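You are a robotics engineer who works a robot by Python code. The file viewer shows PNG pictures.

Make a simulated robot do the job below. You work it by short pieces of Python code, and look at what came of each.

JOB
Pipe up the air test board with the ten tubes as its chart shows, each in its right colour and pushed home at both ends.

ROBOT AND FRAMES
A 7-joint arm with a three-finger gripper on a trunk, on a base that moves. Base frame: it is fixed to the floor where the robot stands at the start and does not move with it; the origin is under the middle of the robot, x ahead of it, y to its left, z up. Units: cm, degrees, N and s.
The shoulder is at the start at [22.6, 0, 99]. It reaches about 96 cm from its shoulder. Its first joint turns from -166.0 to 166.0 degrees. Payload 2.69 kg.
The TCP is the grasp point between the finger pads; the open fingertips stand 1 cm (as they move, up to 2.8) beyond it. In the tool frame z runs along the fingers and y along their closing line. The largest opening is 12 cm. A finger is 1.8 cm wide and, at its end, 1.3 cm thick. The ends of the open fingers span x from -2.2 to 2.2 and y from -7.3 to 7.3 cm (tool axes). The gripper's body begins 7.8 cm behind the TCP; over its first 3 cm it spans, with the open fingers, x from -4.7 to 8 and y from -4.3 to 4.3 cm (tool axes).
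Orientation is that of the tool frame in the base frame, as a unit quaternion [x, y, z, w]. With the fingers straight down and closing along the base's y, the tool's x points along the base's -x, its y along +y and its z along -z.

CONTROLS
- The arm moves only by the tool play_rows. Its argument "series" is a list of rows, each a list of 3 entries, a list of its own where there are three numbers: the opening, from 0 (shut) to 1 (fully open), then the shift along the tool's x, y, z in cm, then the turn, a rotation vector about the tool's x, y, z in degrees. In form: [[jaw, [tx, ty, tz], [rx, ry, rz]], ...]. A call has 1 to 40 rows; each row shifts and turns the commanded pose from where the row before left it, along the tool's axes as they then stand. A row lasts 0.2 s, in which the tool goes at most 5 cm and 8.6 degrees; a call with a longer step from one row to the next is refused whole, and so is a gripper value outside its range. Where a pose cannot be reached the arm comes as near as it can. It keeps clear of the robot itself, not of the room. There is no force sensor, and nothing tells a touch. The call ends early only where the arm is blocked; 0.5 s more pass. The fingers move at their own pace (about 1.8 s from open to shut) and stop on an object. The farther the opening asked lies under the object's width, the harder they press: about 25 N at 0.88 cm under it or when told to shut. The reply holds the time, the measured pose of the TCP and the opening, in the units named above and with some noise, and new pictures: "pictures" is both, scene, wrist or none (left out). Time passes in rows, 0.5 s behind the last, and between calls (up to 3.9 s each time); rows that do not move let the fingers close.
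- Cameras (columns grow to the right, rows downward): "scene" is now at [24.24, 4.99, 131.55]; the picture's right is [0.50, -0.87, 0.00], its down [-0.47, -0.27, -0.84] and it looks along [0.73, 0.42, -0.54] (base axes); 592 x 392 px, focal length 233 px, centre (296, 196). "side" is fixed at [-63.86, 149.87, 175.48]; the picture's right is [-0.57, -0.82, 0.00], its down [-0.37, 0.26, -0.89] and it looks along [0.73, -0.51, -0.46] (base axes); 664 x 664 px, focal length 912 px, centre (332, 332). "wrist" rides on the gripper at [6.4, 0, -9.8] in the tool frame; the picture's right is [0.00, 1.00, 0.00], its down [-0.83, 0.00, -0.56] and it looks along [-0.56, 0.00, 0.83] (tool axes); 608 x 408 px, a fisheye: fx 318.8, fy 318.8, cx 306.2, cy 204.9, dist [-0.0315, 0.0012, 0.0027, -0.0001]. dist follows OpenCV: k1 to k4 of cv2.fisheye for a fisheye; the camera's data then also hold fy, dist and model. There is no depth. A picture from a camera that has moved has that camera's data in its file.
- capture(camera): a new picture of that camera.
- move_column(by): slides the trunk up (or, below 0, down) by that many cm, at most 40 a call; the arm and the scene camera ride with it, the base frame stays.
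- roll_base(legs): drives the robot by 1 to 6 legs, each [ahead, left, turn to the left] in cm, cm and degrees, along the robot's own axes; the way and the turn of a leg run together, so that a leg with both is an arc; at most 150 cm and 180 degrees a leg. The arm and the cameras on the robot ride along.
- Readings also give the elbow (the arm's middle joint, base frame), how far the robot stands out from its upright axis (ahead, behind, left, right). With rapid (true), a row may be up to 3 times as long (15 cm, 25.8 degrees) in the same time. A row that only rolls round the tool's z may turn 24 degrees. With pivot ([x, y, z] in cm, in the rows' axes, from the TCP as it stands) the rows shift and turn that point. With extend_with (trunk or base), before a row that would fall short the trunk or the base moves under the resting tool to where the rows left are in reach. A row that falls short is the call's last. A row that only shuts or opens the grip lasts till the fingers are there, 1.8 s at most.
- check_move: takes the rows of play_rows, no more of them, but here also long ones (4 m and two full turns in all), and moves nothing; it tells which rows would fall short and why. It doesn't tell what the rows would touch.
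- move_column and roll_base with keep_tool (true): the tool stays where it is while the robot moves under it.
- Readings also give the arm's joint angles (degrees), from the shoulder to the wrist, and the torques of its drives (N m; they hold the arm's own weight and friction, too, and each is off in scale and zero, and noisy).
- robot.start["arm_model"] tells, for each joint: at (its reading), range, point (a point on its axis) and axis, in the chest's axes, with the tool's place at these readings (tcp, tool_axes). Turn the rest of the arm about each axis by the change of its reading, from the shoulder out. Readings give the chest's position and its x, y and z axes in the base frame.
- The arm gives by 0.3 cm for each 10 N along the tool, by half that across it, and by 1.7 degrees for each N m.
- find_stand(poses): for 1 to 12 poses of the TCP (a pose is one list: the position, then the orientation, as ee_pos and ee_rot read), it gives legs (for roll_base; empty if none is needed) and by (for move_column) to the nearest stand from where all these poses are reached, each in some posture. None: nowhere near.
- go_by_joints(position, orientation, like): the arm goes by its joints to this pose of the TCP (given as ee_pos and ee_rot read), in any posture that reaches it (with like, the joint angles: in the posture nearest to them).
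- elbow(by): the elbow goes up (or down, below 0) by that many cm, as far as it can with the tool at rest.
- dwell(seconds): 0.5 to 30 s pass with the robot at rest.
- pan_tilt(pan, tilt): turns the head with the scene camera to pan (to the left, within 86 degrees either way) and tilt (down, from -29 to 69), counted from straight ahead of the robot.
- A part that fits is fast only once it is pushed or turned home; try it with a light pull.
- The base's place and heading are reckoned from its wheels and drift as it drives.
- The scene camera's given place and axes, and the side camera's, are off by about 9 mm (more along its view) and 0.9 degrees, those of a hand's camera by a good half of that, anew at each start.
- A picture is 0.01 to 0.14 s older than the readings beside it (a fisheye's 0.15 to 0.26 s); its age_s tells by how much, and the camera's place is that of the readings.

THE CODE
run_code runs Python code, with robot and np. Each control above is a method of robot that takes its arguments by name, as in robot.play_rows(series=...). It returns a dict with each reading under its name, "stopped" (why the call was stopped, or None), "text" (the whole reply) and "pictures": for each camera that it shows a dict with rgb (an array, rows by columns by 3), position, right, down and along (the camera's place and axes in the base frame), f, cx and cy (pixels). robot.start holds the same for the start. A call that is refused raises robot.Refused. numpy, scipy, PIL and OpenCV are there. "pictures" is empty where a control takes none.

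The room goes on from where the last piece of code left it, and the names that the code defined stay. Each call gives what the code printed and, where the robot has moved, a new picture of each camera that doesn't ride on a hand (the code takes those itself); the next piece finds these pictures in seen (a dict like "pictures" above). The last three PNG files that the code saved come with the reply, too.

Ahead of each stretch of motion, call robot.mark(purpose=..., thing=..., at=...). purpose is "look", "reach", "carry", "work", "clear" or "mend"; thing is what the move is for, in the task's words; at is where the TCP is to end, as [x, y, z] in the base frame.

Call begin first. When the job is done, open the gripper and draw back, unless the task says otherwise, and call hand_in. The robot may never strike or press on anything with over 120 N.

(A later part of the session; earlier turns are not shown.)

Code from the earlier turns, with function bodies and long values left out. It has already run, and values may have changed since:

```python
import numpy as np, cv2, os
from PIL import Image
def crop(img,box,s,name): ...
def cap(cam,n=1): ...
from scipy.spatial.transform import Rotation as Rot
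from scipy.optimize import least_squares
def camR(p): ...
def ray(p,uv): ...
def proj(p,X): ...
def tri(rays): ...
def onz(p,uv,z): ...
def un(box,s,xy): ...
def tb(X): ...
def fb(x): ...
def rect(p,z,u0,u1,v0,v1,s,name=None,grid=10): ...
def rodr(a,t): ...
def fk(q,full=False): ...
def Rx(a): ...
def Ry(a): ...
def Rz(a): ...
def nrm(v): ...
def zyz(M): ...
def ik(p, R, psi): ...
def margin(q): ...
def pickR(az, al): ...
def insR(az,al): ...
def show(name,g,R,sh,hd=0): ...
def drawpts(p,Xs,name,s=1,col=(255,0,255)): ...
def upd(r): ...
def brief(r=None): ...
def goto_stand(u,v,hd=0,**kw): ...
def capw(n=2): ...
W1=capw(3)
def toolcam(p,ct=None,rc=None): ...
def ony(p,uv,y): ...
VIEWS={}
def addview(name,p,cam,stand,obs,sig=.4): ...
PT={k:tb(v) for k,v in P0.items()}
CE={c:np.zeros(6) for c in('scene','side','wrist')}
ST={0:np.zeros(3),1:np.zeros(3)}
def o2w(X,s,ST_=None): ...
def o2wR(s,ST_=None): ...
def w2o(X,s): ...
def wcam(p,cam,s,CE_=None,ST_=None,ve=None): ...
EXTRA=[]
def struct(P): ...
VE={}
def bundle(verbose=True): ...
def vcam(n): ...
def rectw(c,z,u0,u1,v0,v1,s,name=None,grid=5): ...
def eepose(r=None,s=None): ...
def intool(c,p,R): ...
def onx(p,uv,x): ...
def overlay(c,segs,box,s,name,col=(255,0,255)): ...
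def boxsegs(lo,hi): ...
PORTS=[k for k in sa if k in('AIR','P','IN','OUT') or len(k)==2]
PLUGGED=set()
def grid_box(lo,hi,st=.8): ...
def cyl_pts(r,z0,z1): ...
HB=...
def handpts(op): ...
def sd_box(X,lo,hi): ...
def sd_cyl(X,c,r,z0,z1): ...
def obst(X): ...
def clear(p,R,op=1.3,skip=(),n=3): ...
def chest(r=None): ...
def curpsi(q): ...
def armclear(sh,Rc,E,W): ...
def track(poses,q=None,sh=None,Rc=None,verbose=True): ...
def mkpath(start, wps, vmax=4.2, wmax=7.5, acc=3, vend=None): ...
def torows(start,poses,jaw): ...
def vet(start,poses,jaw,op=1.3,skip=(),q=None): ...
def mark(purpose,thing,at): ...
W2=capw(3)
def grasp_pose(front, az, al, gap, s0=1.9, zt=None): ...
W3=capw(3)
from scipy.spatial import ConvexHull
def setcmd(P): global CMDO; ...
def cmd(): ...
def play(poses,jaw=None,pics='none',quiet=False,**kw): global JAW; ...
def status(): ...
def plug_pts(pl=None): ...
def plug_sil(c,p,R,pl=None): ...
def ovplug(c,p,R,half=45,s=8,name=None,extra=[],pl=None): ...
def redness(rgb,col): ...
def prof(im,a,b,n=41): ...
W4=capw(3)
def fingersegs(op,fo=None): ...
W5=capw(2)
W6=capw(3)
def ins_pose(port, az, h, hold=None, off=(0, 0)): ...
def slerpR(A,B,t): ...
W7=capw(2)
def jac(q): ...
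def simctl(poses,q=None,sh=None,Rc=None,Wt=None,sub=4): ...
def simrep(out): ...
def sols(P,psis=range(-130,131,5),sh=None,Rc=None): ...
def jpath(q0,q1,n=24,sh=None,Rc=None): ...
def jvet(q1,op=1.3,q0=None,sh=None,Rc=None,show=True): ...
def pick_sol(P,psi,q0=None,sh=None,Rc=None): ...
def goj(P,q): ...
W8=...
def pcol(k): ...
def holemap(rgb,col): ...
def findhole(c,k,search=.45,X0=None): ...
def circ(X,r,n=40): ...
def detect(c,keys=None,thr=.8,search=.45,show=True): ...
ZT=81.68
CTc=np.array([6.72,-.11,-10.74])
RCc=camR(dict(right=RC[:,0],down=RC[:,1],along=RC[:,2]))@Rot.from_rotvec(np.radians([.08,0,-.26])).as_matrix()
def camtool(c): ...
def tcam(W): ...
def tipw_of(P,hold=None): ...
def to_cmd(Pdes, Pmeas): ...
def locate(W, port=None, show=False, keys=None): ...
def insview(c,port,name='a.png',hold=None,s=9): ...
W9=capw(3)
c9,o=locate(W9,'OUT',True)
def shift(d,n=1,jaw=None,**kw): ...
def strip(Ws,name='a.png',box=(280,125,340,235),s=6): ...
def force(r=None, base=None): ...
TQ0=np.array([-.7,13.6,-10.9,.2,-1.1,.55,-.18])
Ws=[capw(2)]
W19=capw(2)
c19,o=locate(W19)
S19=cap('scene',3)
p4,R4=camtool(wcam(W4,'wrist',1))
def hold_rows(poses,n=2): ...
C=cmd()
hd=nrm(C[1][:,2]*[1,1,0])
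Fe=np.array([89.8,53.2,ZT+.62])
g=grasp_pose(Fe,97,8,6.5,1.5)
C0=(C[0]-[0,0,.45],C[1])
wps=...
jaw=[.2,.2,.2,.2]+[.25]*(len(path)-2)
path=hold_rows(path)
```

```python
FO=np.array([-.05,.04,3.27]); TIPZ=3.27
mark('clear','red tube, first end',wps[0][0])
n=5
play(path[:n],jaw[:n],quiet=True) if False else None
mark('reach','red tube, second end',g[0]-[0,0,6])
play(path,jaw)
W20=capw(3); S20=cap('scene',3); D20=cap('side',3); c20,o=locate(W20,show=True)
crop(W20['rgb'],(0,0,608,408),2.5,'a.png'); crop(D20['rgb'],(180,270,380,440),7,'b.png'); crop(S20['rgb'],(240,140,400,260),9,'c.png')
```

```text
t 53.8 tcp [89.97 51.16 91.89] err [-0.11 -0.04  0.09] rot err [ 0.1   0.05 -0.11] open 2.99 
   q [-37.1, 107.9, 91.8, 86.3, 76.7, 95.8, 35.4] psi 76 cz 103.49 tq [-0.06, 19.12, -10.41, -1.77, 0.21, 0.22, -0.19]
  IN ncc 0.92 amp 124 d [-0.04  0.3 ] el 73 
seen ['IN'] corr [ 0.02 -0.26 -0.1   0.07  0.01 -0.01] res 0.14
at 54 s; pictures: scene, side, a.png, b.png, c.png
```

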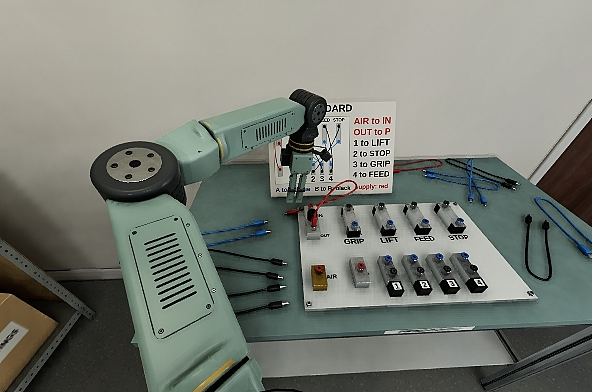

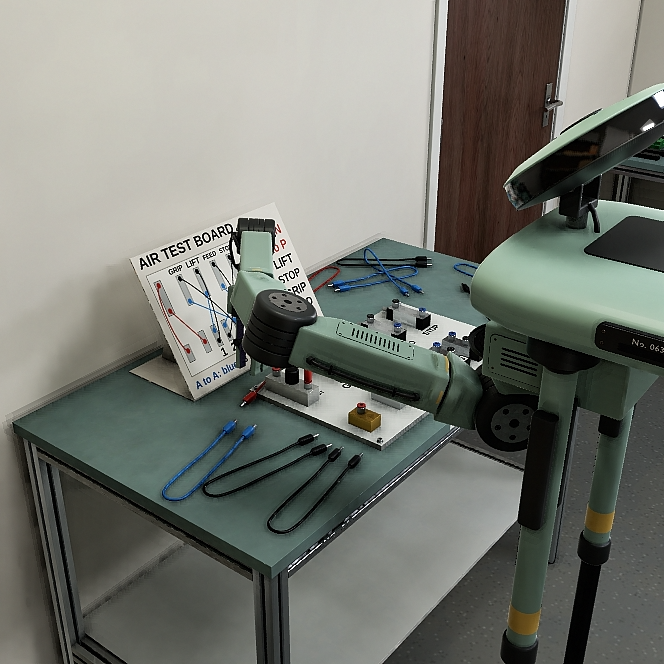

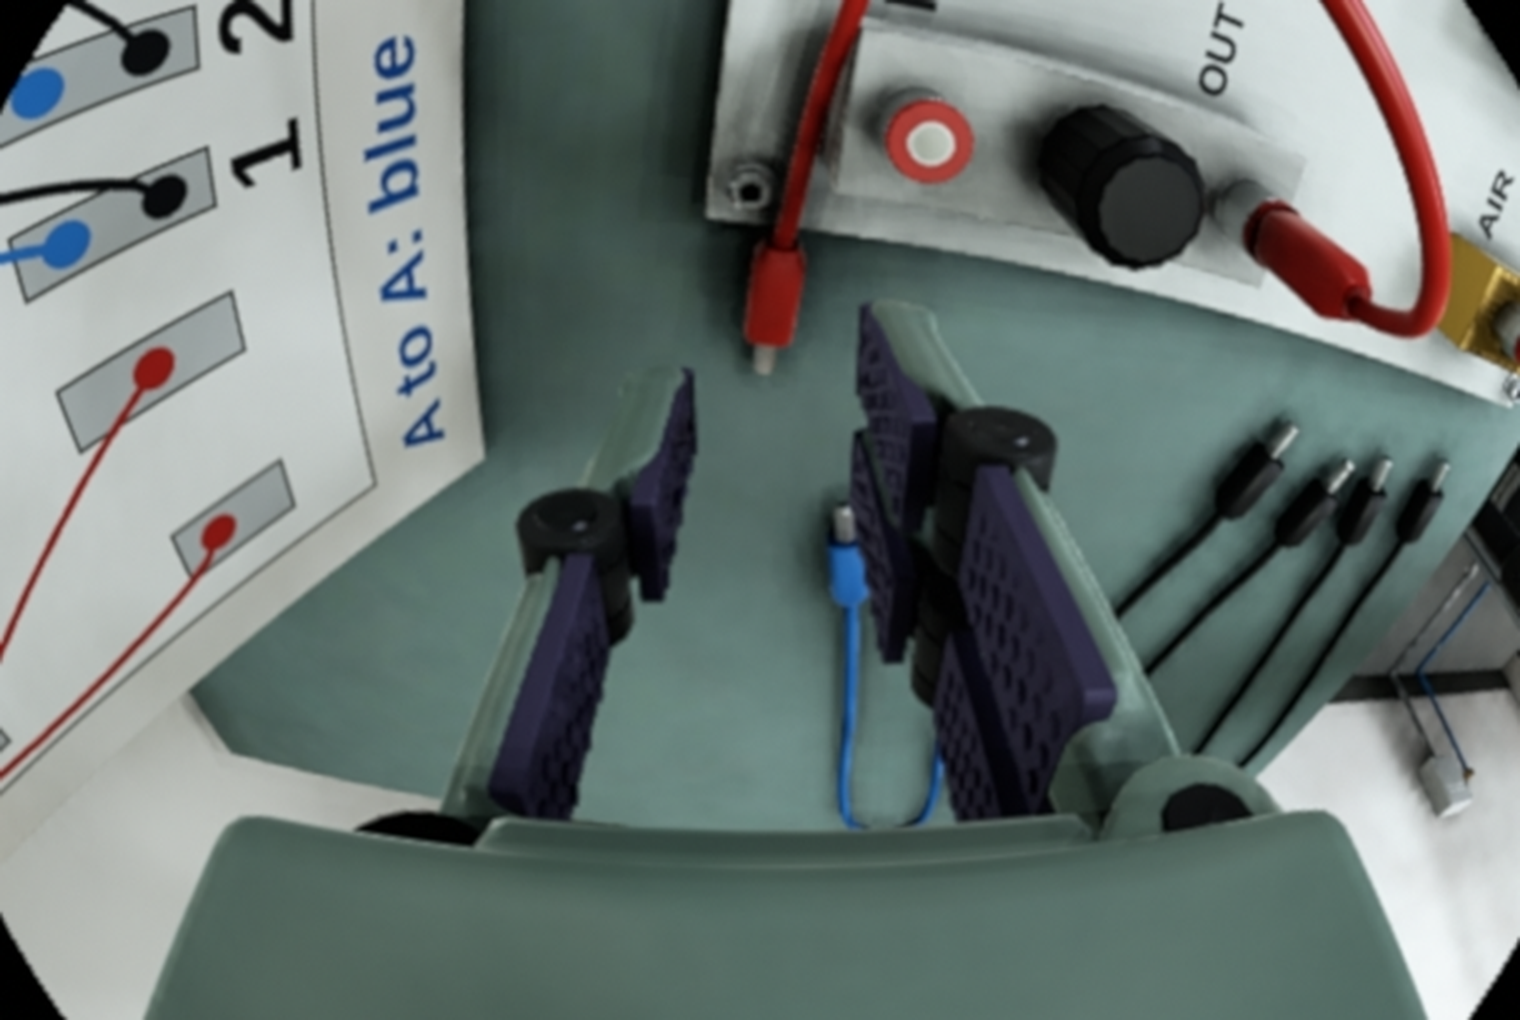

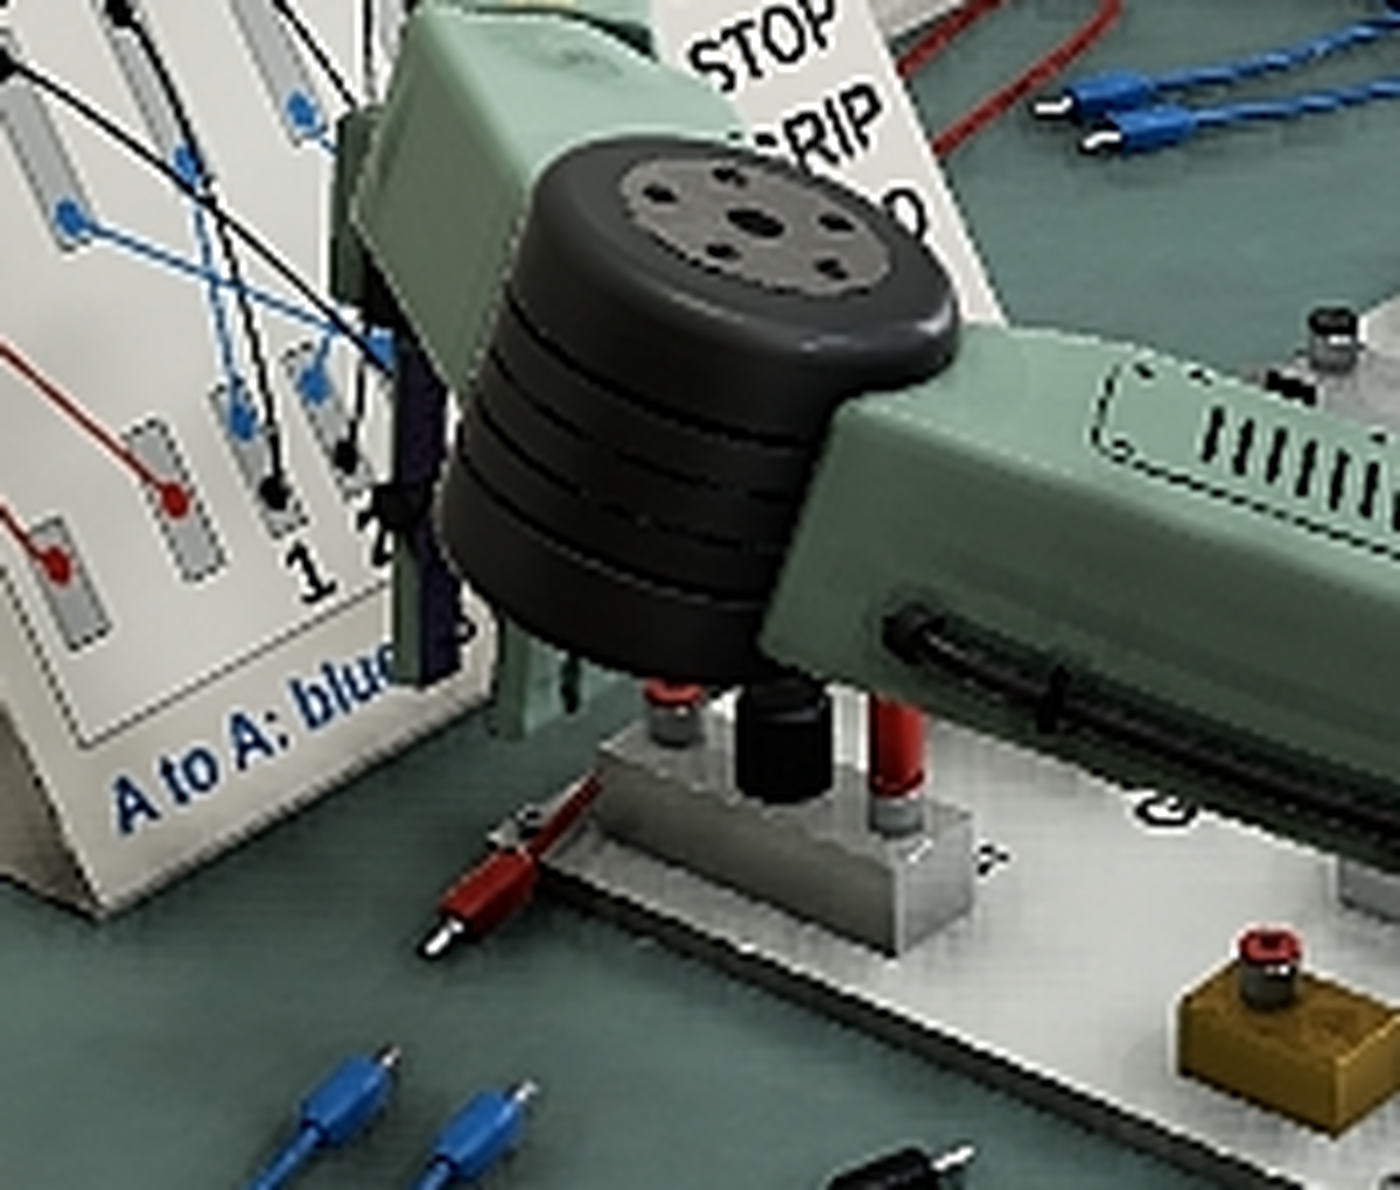

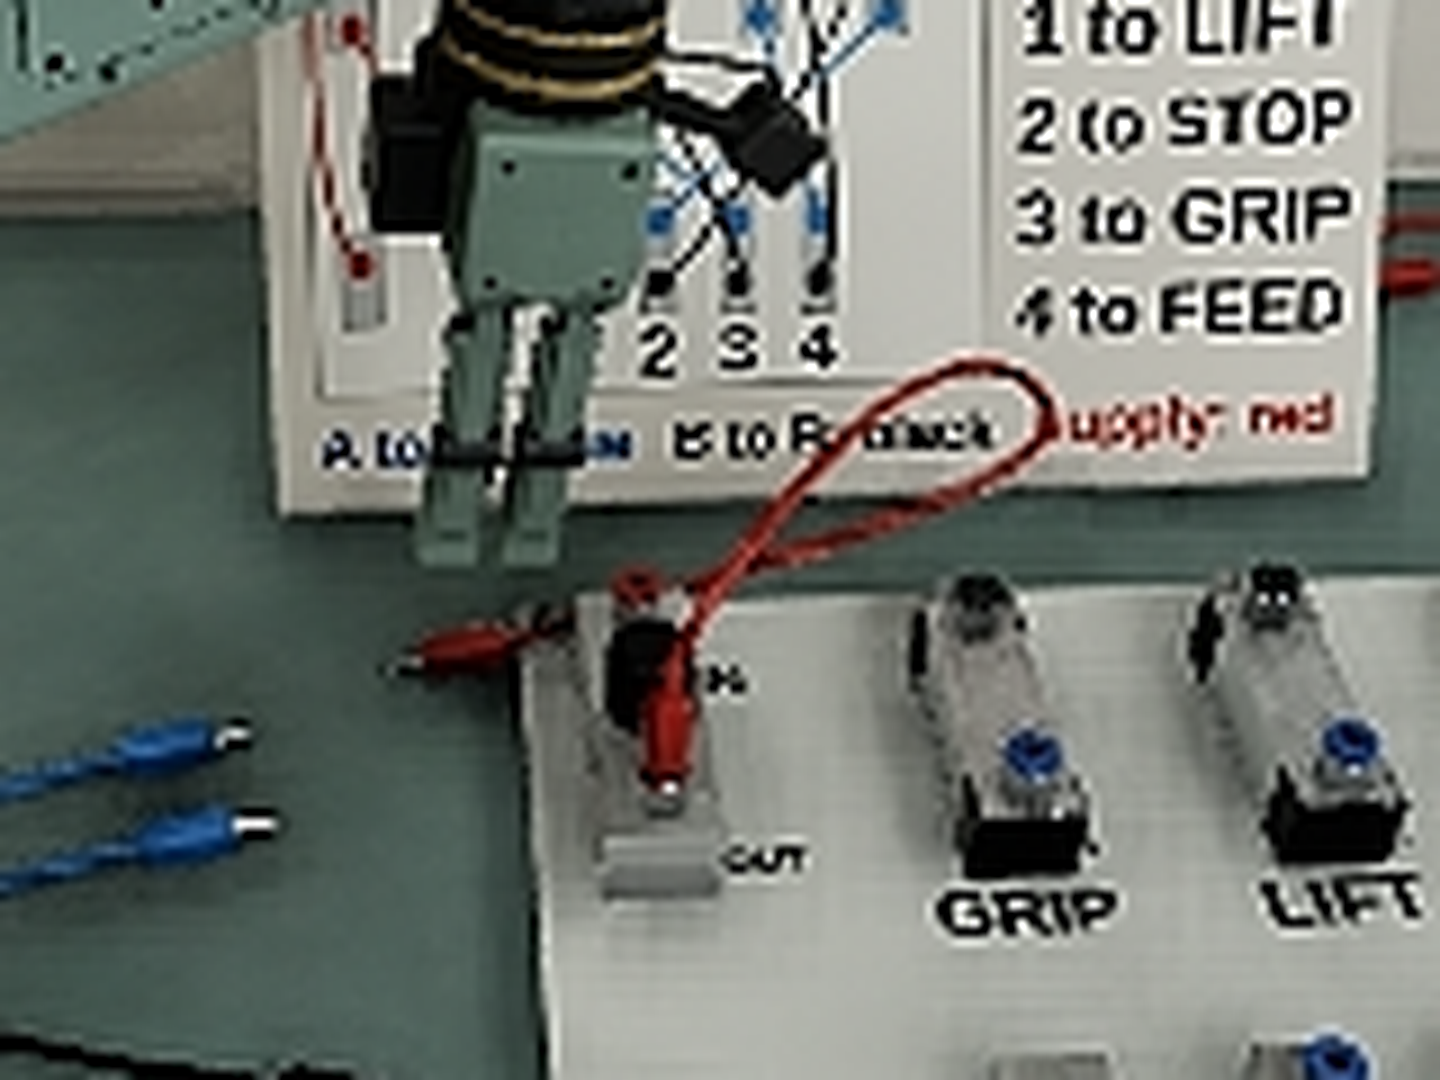

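```python
PL=dict(w=.65,Lb=2.8,Ls=1.45,rs=.28,rc=.3,tl=.55,wr=.42)
def plug_pts(pl=None):
    pl=pl or PL; w,rc=pl['w'],pl['rc']
    def sec(x,w,rc):
        rc=min(rc,w); return [[x,sy*(w-rc+rc*np.cos(t)),sz*(w-rc+rc*np.sin(t))] for sy in(1,-1) for sz in(1,-1) for t in np.linspace(0,np.pi/2,4)]
    body=np.array(sec(0,w-.06,rc)+sec(-.1,w,rc)+sec(-pl['Lb']+pl['tl'],w,rc)+sec(-pl['Lb'],pl['wr'],rc))
    stem=np.array([[x,r*np.cos(t),r*np.sin(t)] for x,r in[(0,pl['rs']),(pl['Ls']-.08,pl['rs']),(pl['Ls'],pl['rs']-.06)] for t in np.arange(16)*np.pi/8])
    return body,stem
def contour(c,p,R,pl=None,step=1.5):
    parts=plug_pts(pl); Q=[proj(c,X@R.T+p) for X in parts]; H=[ConvexHull(q).vertices for q in Q]; out=[]
    poly=[Q[i][H[i]].astype(np.float32) for i in(0,1)]
    pl_=pl or PL; tb_=proj(c,np.array([p-R[:,0]*(pl_['Lb']-.1),p-R[:,0]*(pl_['Lb']+1.5)])); sc=c['f']/np.linalg.norm(p-c['position'])
    for i in(0,1):
        h=H[i]; q=Q[i]; ctr=q[h].mean(0); acc=0
        for a,b in zip(h,np.roll(h,-1)):
            d=q[b]-q[a]; L=np.linalg.norm(d)
            if L<1e-6: continue
            n=np.array([d[1],-d[0]])/L
            if n@(q[a]-ctr)<0: n=-n
            while acc<L:
                t=acc/L; x=q[a]+t*d; acc+=step
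                if cv2.pointPolygonTest(poly[1-i],(float(x[0]),float(x[1])),True)>-1.2: continue
                e=tb_[1]-tb_[0]; s=np.clip((x-tb_[0])@e/(e@e),0,1)
                if i==0 and np.linalg.norm(x-tb_[0]-s*e)<.3*sc+1.5: continue
                out.append((i,a,b,t,n,x))
            acc-=L
    return out
def measure(c,S,h=None,ok=None):
    h=h or (2.2 if c.get('model')=='fisheye' else 1.3); im=c['rgb'].astype(np.float32)
    x=np.array([s[5] for s in S]); n=np.array([s[4] for s in S]); ts=np.linspace(-h-.6,h+.6,23)
    P=(x[:,None]+ts[None,:,None]*n[:,None]).astype(np.float32); C=cv2.remap(im,P[...,0],P[...,1],cv2.INTER_LINEAR)
    ins=C[:,ts<=-h+.3].mean(1); out=C[:,ts>=h-.3].mean(1); d=ins-out; dd=(d*d).sum(1)+1e-6
    t=np.clip(((C-out[:,None])*d[:,None]).sum(-1)/dd[:,None],-.15,1.15); off=(t.mean(1)-.5)*(ts[-1]-ts[0]+ts[1]-ts[0])
    w=np.clip(np.sqrt(dd)/50,0,1)**2; w*=np.array([1 if s[0]==0 else .6 for s in S])
    w[(x[:,0]<3)|(x[:,1]<3)|(x[:,0]>im.shape[1]-4)|(x[:,1]>im.shape[0]-4)]=0
    if ok is not None: w*=np.array([ok(xx) for xx in x])
    return x+off[:,None]*n,n,w
def poseR(az,el,ro): return Rz(az)@Ry(el)@Rx(ro)   # el>0: stem points down
def fitplug(views,x0,sig=(1,1,1,20,20,20),iters=10,show=None,pl=None,oks=None,frame=None):
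    x=np.array(x0,float); x0=x.copy(); sig=np.array(sig,float); parts=plug_pts(pl)
    for it in range(iters):
        M=[]
        for j,c in enumerate(views):
            S=contour(c,x[:3],poseR(*x[3:]),pl); tg,n,w=measure(c,S,ok=oks[j] if oks else None)
            X=np.array([parts[i][a]*(1-t)+parts[i][b]*t for i,a,b,t,_,_ in S]); M.append((c,X,tg,n,np.sqrt(w)/(.6 if c.get('model')=='fisheye' else 1.)))
        f=lambda y: np.concatenate([((proj(c,X@poseR(*y[3:]).T+y[:3])-tg)*n).sum(1)*w for c,X,tg,n,w in M]+[(y-x0)/sig])
        s=least_squares(f,x,loss='cauchy',f_scale=1.,x_scale=[.1,.1,.1,3,3,5]); x=s.x
    sd=np.sqrt(np.diag(np.linalg.inv(s.jac.T@s.jac)))
    print('plug',x,'+-',sd)
    if show:
        ims=[]
        for c in views:
            half=int(3.4*c['f']/np.linalg.norm(x[:3]-c['position'])); im=ovplug(c,x[:3],poseR(*x[3:]),half,240/half,pl=pl); ims.append(cv2.resize(im,(480,480)))
        Image.fromarray(np.clip(255*(np.hstack(ims)/255.)**.8,0,255).astype(np.uint8)).save(show)
    return x
def locate2(W,extra,stand=None):
    s_=max(ST) if stand is None else stand; c=wcam(W,'wrist',s_); o=detect(c,show=False); o.update(extra)
    ks=list(o); X=np.array([PT[k] for k in ks]); uv=np.array([o[k] for k in ks]); sg=np.array([.3 if k in PORTS else .5 for k in ks])
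    f=lambda e: np.r_[((proj(wcam(W,'wrist',s_,ve=e),X)-uv)/sg[:,None]).ravel(),e/([.1]*3+[.12]*3)]
    s=least_squares(f,np.zeros(6),loss='soft_l1',f_scale=2); print('seen',ks,'corr',s.x,'res %.2f'%np.abs(s.fun[:2*len(ks)]*np.repeat(sg,2)).max())
    return wcam(W,'wrist',s_,ve=s.x),o
o20={k:np.array(un((0,0),2.5,v)) for k,v in dict(s_fl=(749,191),c_fl=(707,217)).items()}
c20,o=locate2(W20,o20)
V20=[c20,c19,wcam(D20,'side',0),wcam(S20,'scene',1)]
print(tri([ray(V20[0],un((0,0),2.5,(762,372))),ray(V20[2],un((180,270),7,(428,953)))]),tri([ray(V20[0],un((0,0),2.5,(786,243))),ray(V20[2],un((180,270),7,(528,858))),ray(V20[1],un((0,0),2.5,(367,678)))]))
x20=fitplug(V20,[89.7,53.2,82.4,98,15,0],show='a.png')
x1=fitplug([vcam('W2'),vcam('W3'),vcam('D0')],[92.65,66,82.33,182,0,0],show='b.png')
```

```text
seen ['IN', 's_fl', 'c_fl'] corr [ 0.03 -0.29 -0.04  0.02  0.06 -0.03] res 1.53
(array([89.86, 54.49, 82.07]), array([0.09, 0.09])) (array([89.87, 50.21, 83.02]), array([0.03, 0.04, 0.06]))
plug [89.93 53.18 82.13 90.7  13.72 -3.38] +- [0.01 0.01 0.02 0.33 0.79 1.35]
plug [ 92.21  65.97  81.77 182.79   1.1    4.76] +- [0.04 0.01 0.05 0.27 1.05 0.91]
at 54 s; pictures: a.png, b.png
```

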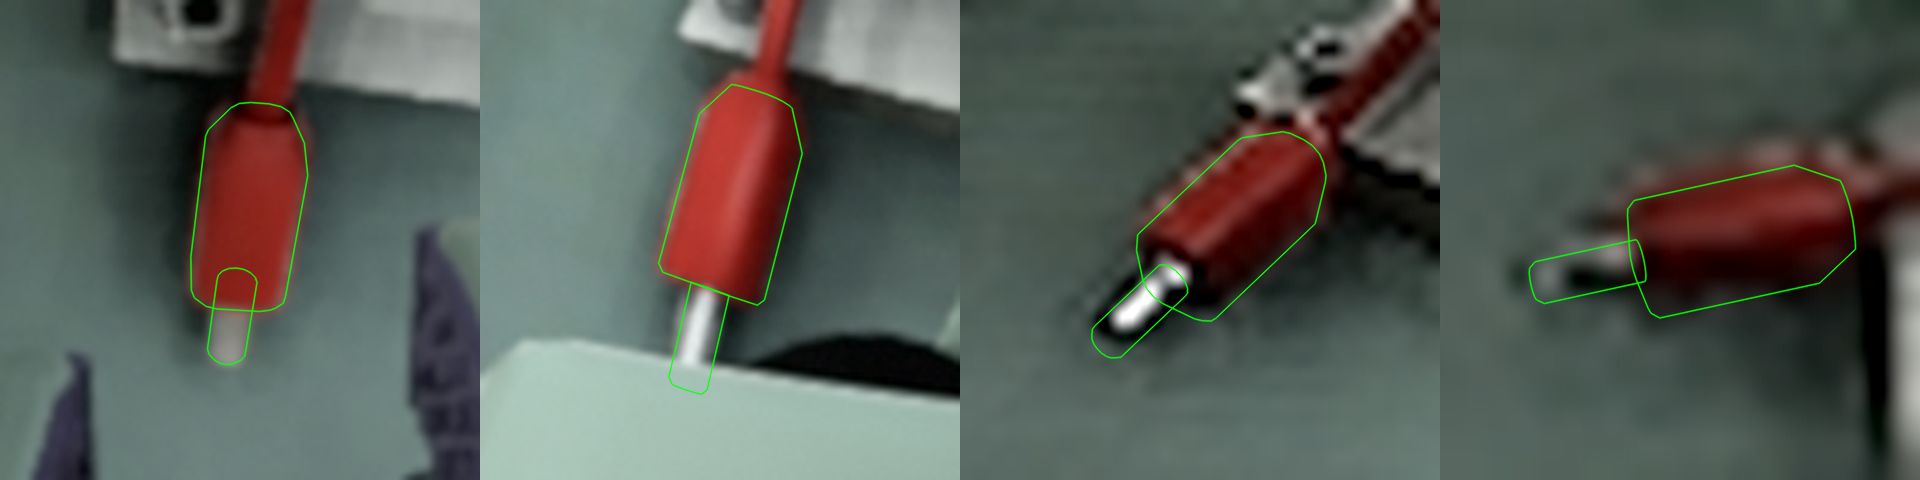

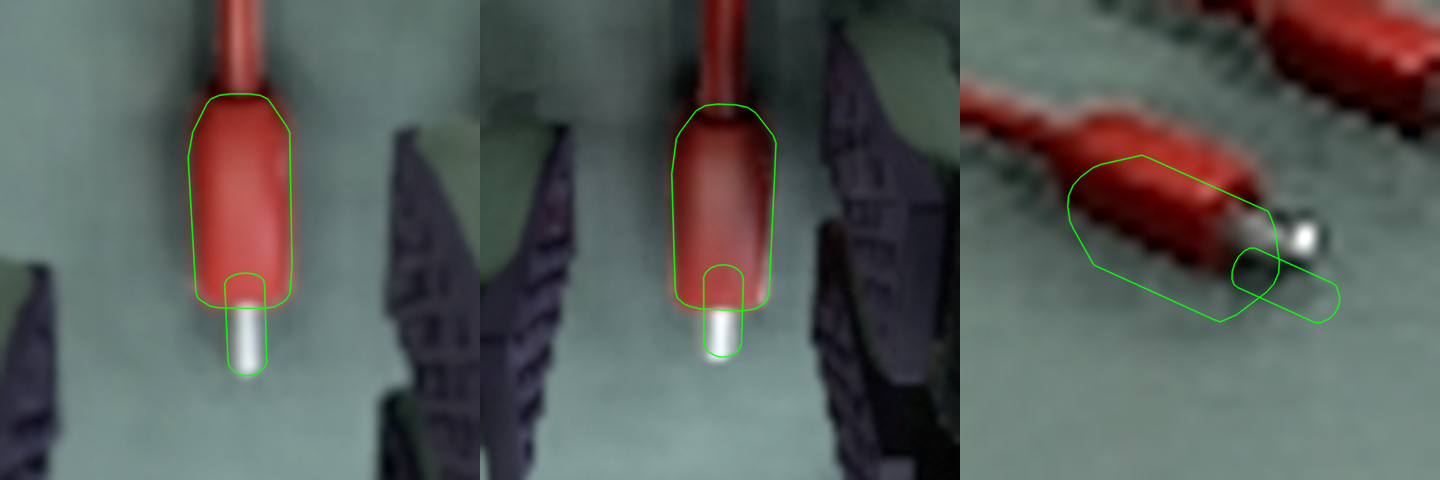

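```python
addview('W20',W20,'wrist',1,o,.3)
o9=detect(c9,show=False); addview('W9',W9,'wrist',1,o9,.25)
o19=detect(c19,show=False); o19.update({k:np.array(un((0,0),2.5,v)) for k,v in dict(s_nl=(1421,758),s_fl=(351,621),c_fl=(324,655),c_nl=(1435,797)).items()}); addview('W19',W19,'wrist',1,o19,.3)
import inspect
def bundle(verbose=True):
    pk=list(PT);sk=list(ST);ck=list(CE);vk=list(VIEWS)
    for v in vk: VE.setdefault(v,np.zeros(6))
    x0=np.concatenate([PT[k] for k in pk]+[ST[k] for k in sk]+[CE[k] for k in ck]+[VE[k] for k in vk])
    def unp(x):
        i=0;P={};S={};C={};E={}
        for k in pk:P[k]=x[i:i+3];i+=3
        for k in sk:S[k]=x[i:i+3];i+=3
        for k in ck:C[k]=x[i:i+6];i+=6
        for k in vk:E[k]=x[i:i+6];i+=6
        return P,S,C,E
    def res(x,rep=False):
        P,S,C,E=unp(x); r=[]
        for v in vk:
            w=VIEWS[v]; c=wcam(w['p'],w['cam'],w['stand'],C,S,E[v]); ks=list(w['obs'])
            e=proj(c,np.array([P[k] for k in ks]))-np.array([w['obs'][k] for k in ks])
            if rep: print(v,'rms %.2f'%np.sqrt((e**2).mean()),'worst',ks[np.argmax((e**2).sum(1))],'%.1f'%np.abs(e).max(),'ve',E[v])
            sg=np.array([w['sig']*(2.5 if k.startswith(('tab','chart','c_')) else 1) for k in ks])
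            r.append((e/sg[:,None]).ravel()); r.append(E[v]/([.08]*3+[.1]*3))
        r.append(C['wrist']/([.3,.3,.5]+[.4]*3));r.append(C['scene']/([.6,.6,1.]+[.7]*3));r.append(C['side']/([.6,.6,1.]+[.7]*3))
        for k in sk: r.append(S[k]/10)
        for a,b in zip(sk[:-1],sk[1:]): r.append((S[a]-S[b])/[1.5,1.5,1.])
        r.append(struct(P))
        for f in EXTRA: r.append(f(P,S,C,E))
        return np.concatenate(r)
    s=least_squares(res,x0,loss='soft_l1',f_scale=2.5,method='trf',max_nfev=25)
    P,S,C,E=unp(s.x); PT.update(P);ST.update(S);CE.update(C);VE.update(E)
    if verbose:
        res(s.x,True); sd=unp(np.sqrt(np.diag(np.linalg.inv(s.jac.T@s.jac))))
        for k in ck: print(k,CE[k],'+-',sd[2][k])
        for k in sk: print('stand',k,ST[k],'+-',sd[1][k])
        print('z 1A',PT['1A'][2],'+-',sd[0]['1A'][2])
EXTRA.append(lambda P,S,C,E:[(P['P'][2]-P['1A'][2])/.05,(P['AIR'][2]-P['P'][2])/.03,(P['AIR'][1]-P['IN'][1])/.03,(P['s_fl'][1]-P['s_nl'][1])/.03,(P['s_fl'][0]-P['s_fr'][0])/.03,(P['s_nl'][0]-P['s_nr'][0])/.03,(P['s_nr'][1]-P['s_fr'][1])/.03,(P['c_nl'][2]-P['tab_nl'][2]-1.)/.08])
bundle()
for k in PT: print(k,PT[k],end='; ')
```

```text
S0 rms 0.23 worst chart_bl 0.8 ve [-0.01  0.   -0.02  0.   -0.03  0.02]
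D0 rms 0.21 worst tab_fl 0.8 ve [ 0.    0.   -0.    0.   -0.   -0.01]
S1 rms 0.32 worst tab_fl 1.3 ve [ 0.01 -0.    0.03  0.01  0.   -0.01]
W1 rms 0.38 worst s_fr 1.0 ve [ 0.09  0.02 -0.17 -0.11  0.07  0.04]
W0 rms 0.43 worst s_nr 1.0 ve [ 0.01  0.04 -0.02 -0.04  0.02  0.07]
W2 rms 0.30 worst GB 0.8 ve [ 0.    0.02 -0.04 -0.01  0.07  0.01]
S2 rms 0.23 worst c_nl 0.6 ve [ 0.    0.   -0.01 -0.02  0.03 -0.  ]
W3 rms 0.34 worst c_fl 0.7 ve [-0.03  0.06  0.01  0.02 -0.11  0.05]
W7 rms 0.10 worst OUT 0.2 ve [-0.04 -0.05  0.1   0.05 -0.08 -0.03]
W8 rms 0.28 worst c_fl 0.6 ve [-0.06 -0.01 -0.07  0.05  0.01 -0.07]
W20 rms 0.40 worst c_fl 0.7 ve [ 0.01 -0.09 -0.01  0.    0.04 -0.02]
W9 rms 0.07 worst GA 0.1 ve [ 0.1   0.    0.08 -0.03  0.05 -0.08]
W19 rms 0.34 worst s_nl 0.8 ve [-0.1   0.03  0.07  0.07 -0.1   0.03]
scene [ 0.87  0.32  0.87 -0.4   0.38  0.52] +- [0.17 0.2  0.19 0.17 0.15 0.12]
side [ 0.09  0.05 -0.12  0.05 -0.23 -0.28] +- [0.48 0.35 0.58 0.14 0.17 0.16]
wrist [-0.23  0.38 -1.13  0.09 -0.12  0.03] +- [0.07 0.05 0.09 0.1  0.09 0.1 ]
stand 0 [-1.13  0.97  0.16] +- [0.16 0.17 0.16]
stand 1 [-1.71 -0.21 -0.17] +- [0.07 0.07 0.12]
z 1A 86.92939724188203 +- 0.06791411677288961
AIR [67.23 46.14 87.  ]; P [67.44 36.41 86.99]; IN [87.96 46.13 87.55]; OUT [79.97 46.13 87.55]; 1A [69.2  29.4  86.93]; 1B [65.73 29.4  86.93]; 2A [69.2  23.18 86.93]; 2B [65.73 23.18 86.93]; 3A [69.2  16.96 86.93]; 3B [65.73 16.96 86.92]; 4A [69.2  10.74 86.93]; 4B [65.73 10.74 86.92]; GA [80.19 34.87 87.31]; GB [87.32 34.87 87.31]; LA [80.19 25.07 87.32]; LB [87.32 25.07 87.31]; FA [80.19 15.27 87.32]; FB [87.32 15.27 87.31]; SA [80.19  5.48 87.32]; SB [87.32  5.48 87.31]; c_nl [59.86 49.94 82.82]; c_nr [59.99 -2.23 82.82]; s_nl [60.88 48.96 83.39]; s_nr [60.9  -1.05 83.39]; chart_r [98.53 16.59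 82.18]; s_fr [90.98 -1.05 83.37]; chart_tl [113.47  58.74 108.33]; chart_tr [113.25  16.72 108.33]; chart_bl [98.45 58.6  82.11]; tab_nl [55.41 84.75 81.81]; tab_fl [120.07  84.87  81.81]; tab_nr [ 55.41 -37.16  81.81]; tab_fr [120.41 -37.25  81.81]; s_fl [90.99 48.95 83.43]; c_fl [91.91 49.89 82.81];
at 54 s; pictures: none, as the robot has not moved
```

```python
ZT=81.82
L=[];Lr=[]
for W in [W1,W2,W3,W5,W6,W7,W8,W9,W20]:
    p_,R_=W['ee']; t=intool(wcam(W,'wrist',1),o2w(p_,1),o2wR(1)@R_); L.append(t['position']); Lr.append(np.degrees(Rot.from_matrix(RCc.T@camR(t)).as_rotvec()))
print(np.array(L),np.mean(L,0),np.mean(Lr,0))
new=np.mean(L,0); dC=new-CTc; CTc=new; RCc=RCc@Rot.from_rotvec(np.radians(np.mean(Lr,0))).as_matrix()
FO=FO+dC; print('FO by shift',FO,'by touch',(85.39-ZT-(2.2+FO[0])*np.sin(np.radians(15)))/np.cos(np.radians(15)))
sets=[([vcam('W2'),vcam('W3'),vcam('D0')],np.array([92.65,66,ZT+.62,182,0,0.])),([vcam('W20'),vcam('W19'),wcam(D20,'side',0)],np.array([89.9,53.1,82.5,91,14,0.]))]
keys=['w','Lb','Ls','rs','rc','tl','wr']; th=np.array([.61,2.75,1.45,.28,.28,.55,.4]); xs=[s[1].copy() for s in sets]
for it in range(8):
    pl=dict(zip(keys,th)); M=[]
    for si,(vs,_) in enumerate(sets):
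        for c in vs:
            S=contour(c,xs[si][:3],poseR(*xs[si][3:]),pl); tg,n,w=measure(c,S); M.append((si,c,S,tg,n,np.sqrt(w)/(.6 if c.get('model')=='fisheye' else 1.)))
    def f(y):
        pl=dict(zip(keys,y[:7])); parts=plug_pts(pl); r=[]
        for si,c,S,tg,n,w in M:
            x=y[7+6*si:13+6*si]; X=np.array([parts[i][a]*(1-t)+parts[i][b]*t for i,a,b,t,_,_ in S]); r.append(((proj(c,X@poseR(*x[3:]).T+x[:3])-tg)*n).sum(1)*w)
        r.append([(y[9]-ZT-y[0])/.01,y[11]/.3,y[12]/.5,(y[3]-.28)/.02,(y[4]-.28)/.03]); return np.concatenate(r)
    s=least_squares(f,np.r_[th,xs[0],xs[1]],loss='cauchy',x_scale='jac'); th=s.x[:7]; xs=[s.x[7:13],s.x[13:19]]
print(dict(zip(keys,np.round(th,3))),xs); PL=dict(zip(keys,map(float,th)))
V20=[vcam('W20'),vcam('W19'),wcam(D20,'side',0),wcam(S20,'scene',1)]
x20=fitplug(V20,xs[1],show='a.png'); x1=fitplug(sets[0][0],xs[0],show='b.png')
```

```text
[[  6.66  -0.36 -10.8 ]
 [  6.77  -0.18 -10.71]
 [  6.87  -0.16 -10.96]
 [  6.76  -0.24 -10.88]
 [  6.78  -0.23 -10.87]
 [  6.77  -0.1  -10.88]
 [  6.53  -0.21 -10.8 ]
 [  6.73  -0.29 -10.86]
 [  6.77  -0.32 -10.73]] [  6.74  -0.23 -10.83] [-0.01  0.03  0.03]
FO by shift [-0.03 -0.08  3.18] by touch 3.115728435402589
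{'w': np.float64(0.641), 'Lb': np.float64(1.688), 'Ls': np.float64(1.486), 'rs': np.float64(0.164), 'rc': np.float64(0.407), 'tl': np.float64(-0.673), 'wr': np.float64(0.662)} [array([ 92.4 ,  66.  ,  82.13, 182.89,   0.04,   0.16]), array([89.97, 53.28, 82.35, 91.26, 10.72,  6.2 ])]
plug [89.97 53.28 82.35 91.31 10.84  9.66] +- [0.01 0.01 0.02 0.36 0.68 1.99]
plug [ 92.3   65.98  82.02 182.88   0.37   5.09] +- [0.04 0.01 0.04 0.22 1.16 1.37]
at 54 s; pictures: a.png, b.png
```

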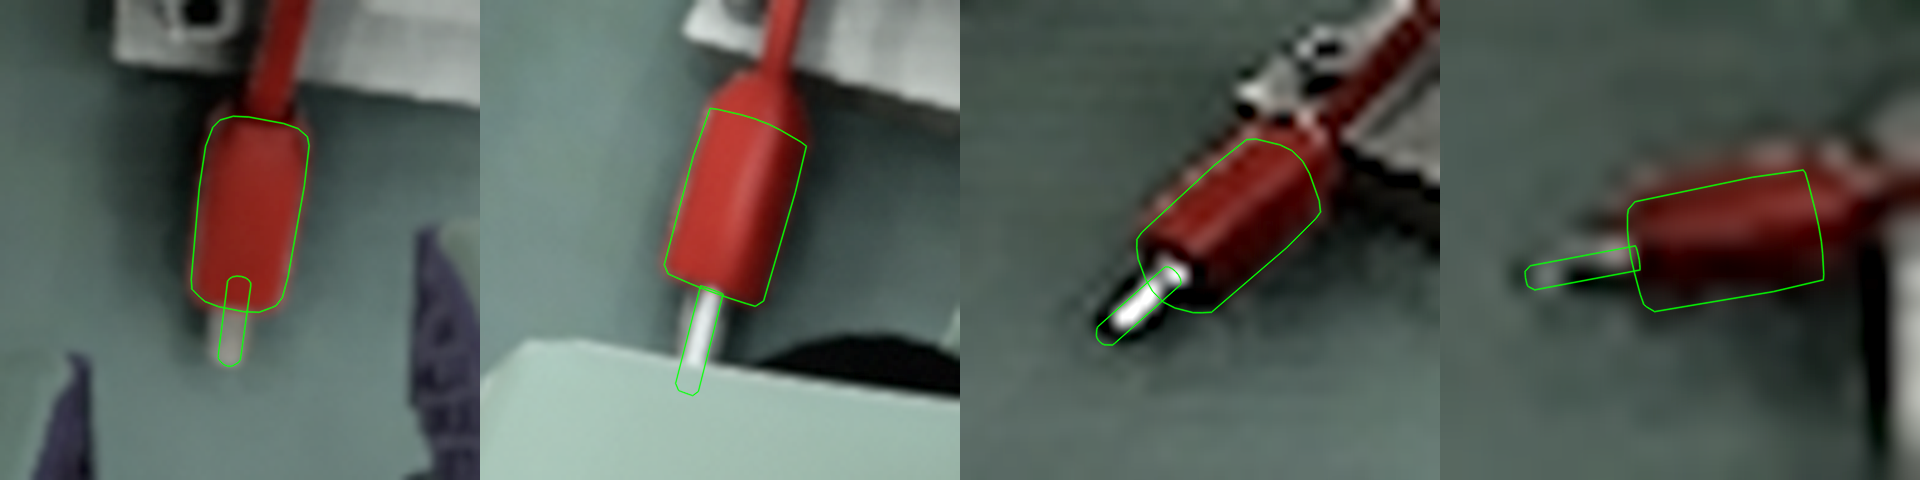

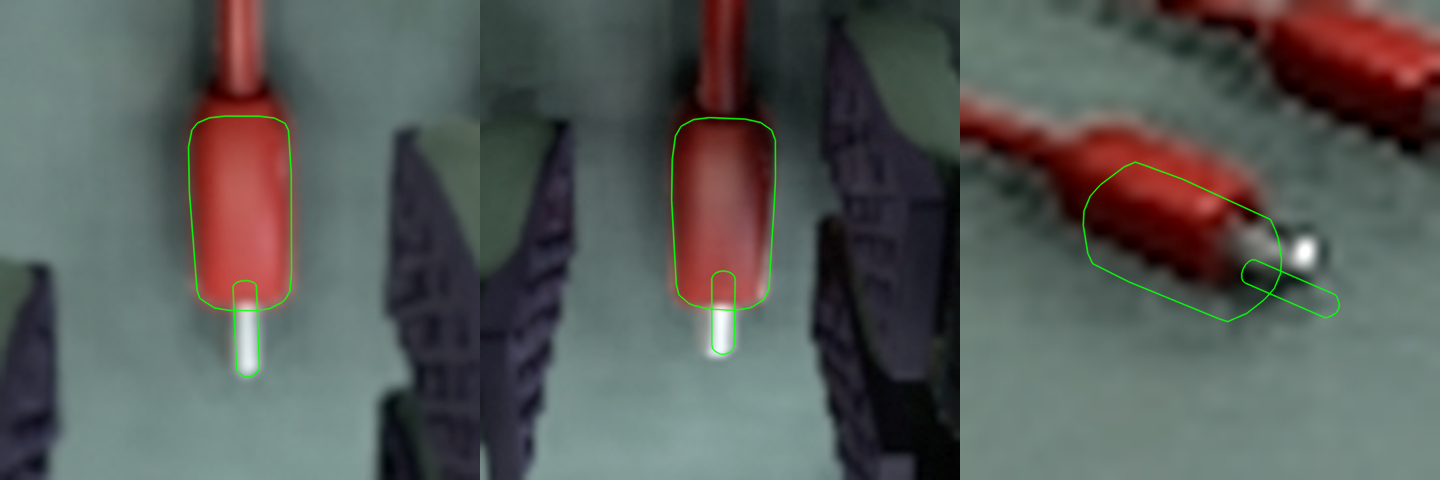

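```python
PL=dict(w=.62,Lb=2.85,Ls=1.5,rs=.28,rc=.28,tl=.6,wr=.38)
FO=np.array([-.03,-.08,3.15]); 
def handpts(op):
    h=op/2; d=dict(HB); o=FO*[1,1,0]; tz=FO[2]
    d['pair']=np.vstack([grid_box([-2.2,h,-2],[-.4,h+1.2,tz],.4),grid_box([.4,h,-2],[2.2,h+1.2,tz],.4)])+o; d['single']=grid_box([-.9,-h-1.2,-2],[.9,-h,tz],.4)+o
    L=[]
    for t in np.linspace(0,1,7):
        y0=(1-t)*(h+.3)+t*2.0; z=-1.8-6*t
        for y in(y0,y0+1.7):
            L+=[[x,y,z] for x in(-2.3,-1,0,1,2.3)]+[[x,-y,z] for x in(-1,0,1)]
    d['links']=np.array(L); return d
def obst(X):
    D={}
    D['table']=sd_box(X,[55.3,-37.5,0],[120.5,85,ZT]); D['wall']=121.5-X[:,0]
    D['board']=sd_box(X,[59.9,-2.1,70],[91.95,49.95,82.82])
    a=np.arctan2(26.2,14.9); Y=X-[98.4,0,82.1]; Y=np.stack([Y[:,0]*np.cos(a)+Y[:,2]*np.sin(a),Y[:,1],-Y[:,0]*np.sin(a)+Y[:,2]*np.cos(a)],-1)
    D['chart']=np.minimum(sd_box(Y,[0,16.5,-.6],[30.3,58.9,.1]),sd_box(X,[98.3,16.5,70],[118,58.9,ZT+.5]))
    D['knob']=sd_cyl(X,np.array([83.97,46.13]),1.25,80,88.8)
    for k in PORTS:
        D[k]=sd_cyl(X,PT[k],.82,80,PT[k][2]-.04)
        if k in PLUGGED: D[k+'plug']=sd_cyl(X,PT[k],.72,80,PT[k][2]+3.0)
    for k in '1234': v=PT[k+'A'][1]; D['valve'+k]=sd_box(X,[61.4,v-1.3,70],[71.2,v+1.3,85.7])
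    for k in 'GLFS': v=PT[k+'A'][1]; D['cyl'+k]=np.minimum(sd_box(X,[79,v-1.5,70],[88.6,v+1.5,85.9]),sd_box(X,[88,v-.45,83.8],[91,v+.45,84.8]))
    D['reg']=sd_box(X,[78.4,44.5,70],[89.6,47.75,86.05]); D['blk']=np.minimum(sd_box(X,[64.2,44.3,70],[70.2,48,85.5]),sd_box(X,[64,34.6,70],[71,38.2,85.5]))
    D['screws']=np.min([sd_cyl(X,PT[k],.5,80,83.45) for k in('s_nl','s_nr','s_fl','s_fr')],0)
    return D
def gpose(x,al,s0,d0,roll=0):
    # x: plug pose; al: lean against the plug; s0: fingers' middle behind the sleeve's front; d0: tip edge past the plug's axis there
    Rp=poseR(x[3],x[4],roll); R=Rp@pickR(0,al); f=np.array(x[:3])-Rp[:,0]*s0-Rp[:,2]*d0
    return f-R@FO,R
x20=np.array([89.92,53.12,82.45,91,11.5,0])
for al,s0,d0 in[(12,1.9,-.08),(12,1.7,-.08),(10,1.8,0),(12,.9,.25)]:
    g=gpose(x20,al,s0,d0); print(al,s0,d0,clear(*g,2.8),clear(*g,1.3))
g=gpose(x20,11.5,1.85,-.1); P20=camtool(vcam('W20')); gc=to_cmd(g,P20)
gc=(gc[0]+[0,0,.35],gc[1])
path=hold_rows(mkpath(cmd(),[(gc[0]+[0,0,2.5],gc[1]),gc],vend=5)); print([clear(p,R,3)[0] for p,R in path]); simrep(simctl(path))
play(path)
W21=capw(3); c21,o=locate2(W21,{}); crop(W21['rgb'],(0,0,608,408),2.5,'a.png')
ovplug(c21,x20[:3],poseR(*x20[3:]),60,8,'b.png',extra=[s@camtool(c21)[1].T+camtool(c21)[0] for s in fingersegs(3.0)]);
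```

```text
12 1.9 -0.08 [(0.07, 'pair', 'board'), (0.99, 'single', 'screws'), (1.07, 'pair', 'table')] [(0.07, 'pair', 'board'), (0.94, 'single', 'screws'), (1.07, 'pair', 'table')]
12 1.7 -0.08 [(0.03, 'pair', 'board'), (1.03, 'pair', 'table'), (1.18, 'single', 'screws')] [(0.03, 'pair', 'board'), (1.03, 'pair', 'table'), (1.13, 'single', 'screws')]
10 1.8 0 [(0.03, 'pair', 'board'), (0.93, 'pair', 'table'), (1.07, 'single', 'screws')] [(0.03, 'pair', 'board'), (0.93, 'pair', 'table'), (1.02, 'single', 'screws')]
12 0.9 0.25 [(-0.01, 'pair', 'board'), (0.55, 'pair', 'table'), (1.88, 'single', 'screws')] [(0.0, 'pair', 'board'), (0.55, 'pair', 'table'), (1.45, 'pair', 'screws')]
[(2.34, 'pair', 'IN'), (2.28, 'pair', 'IN'), (1.61, 'pair', 'reg'), (1.46, 'pair', 'reg'), (0.92, 'pair', 'board'), (0.51, 'pair', 'board'), (0.51, 'pair', 'board'), (0.51, 'pair', 'board')]
  end q [-42. 101.  92.  90.  79.  88.  42.] psi 81 min margin 16.5 max step 3 arm (15.9, 'OUTplug') err 0.01
t 55.5 tcp [89.82 51.41 86.47] err [-0.07 -0.01 -0.01] rot err [-0.01 -0.21 -0.15] open 2.99 
   q [-41.8, 101.4, 91.8, 90.4, 78.7, 88.3, 41.7] psi 81 cz 103.49 tq [-0.87, 18.21, -10.93, -1.02, -0.03, -0.07, -0.09]
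seen ['IN'] corr [ 0.02 -0.03 -0.02  0.01  0.    0.  ] res 0.01
at 56 s; pictures: scene, side, a.png, b.png
```

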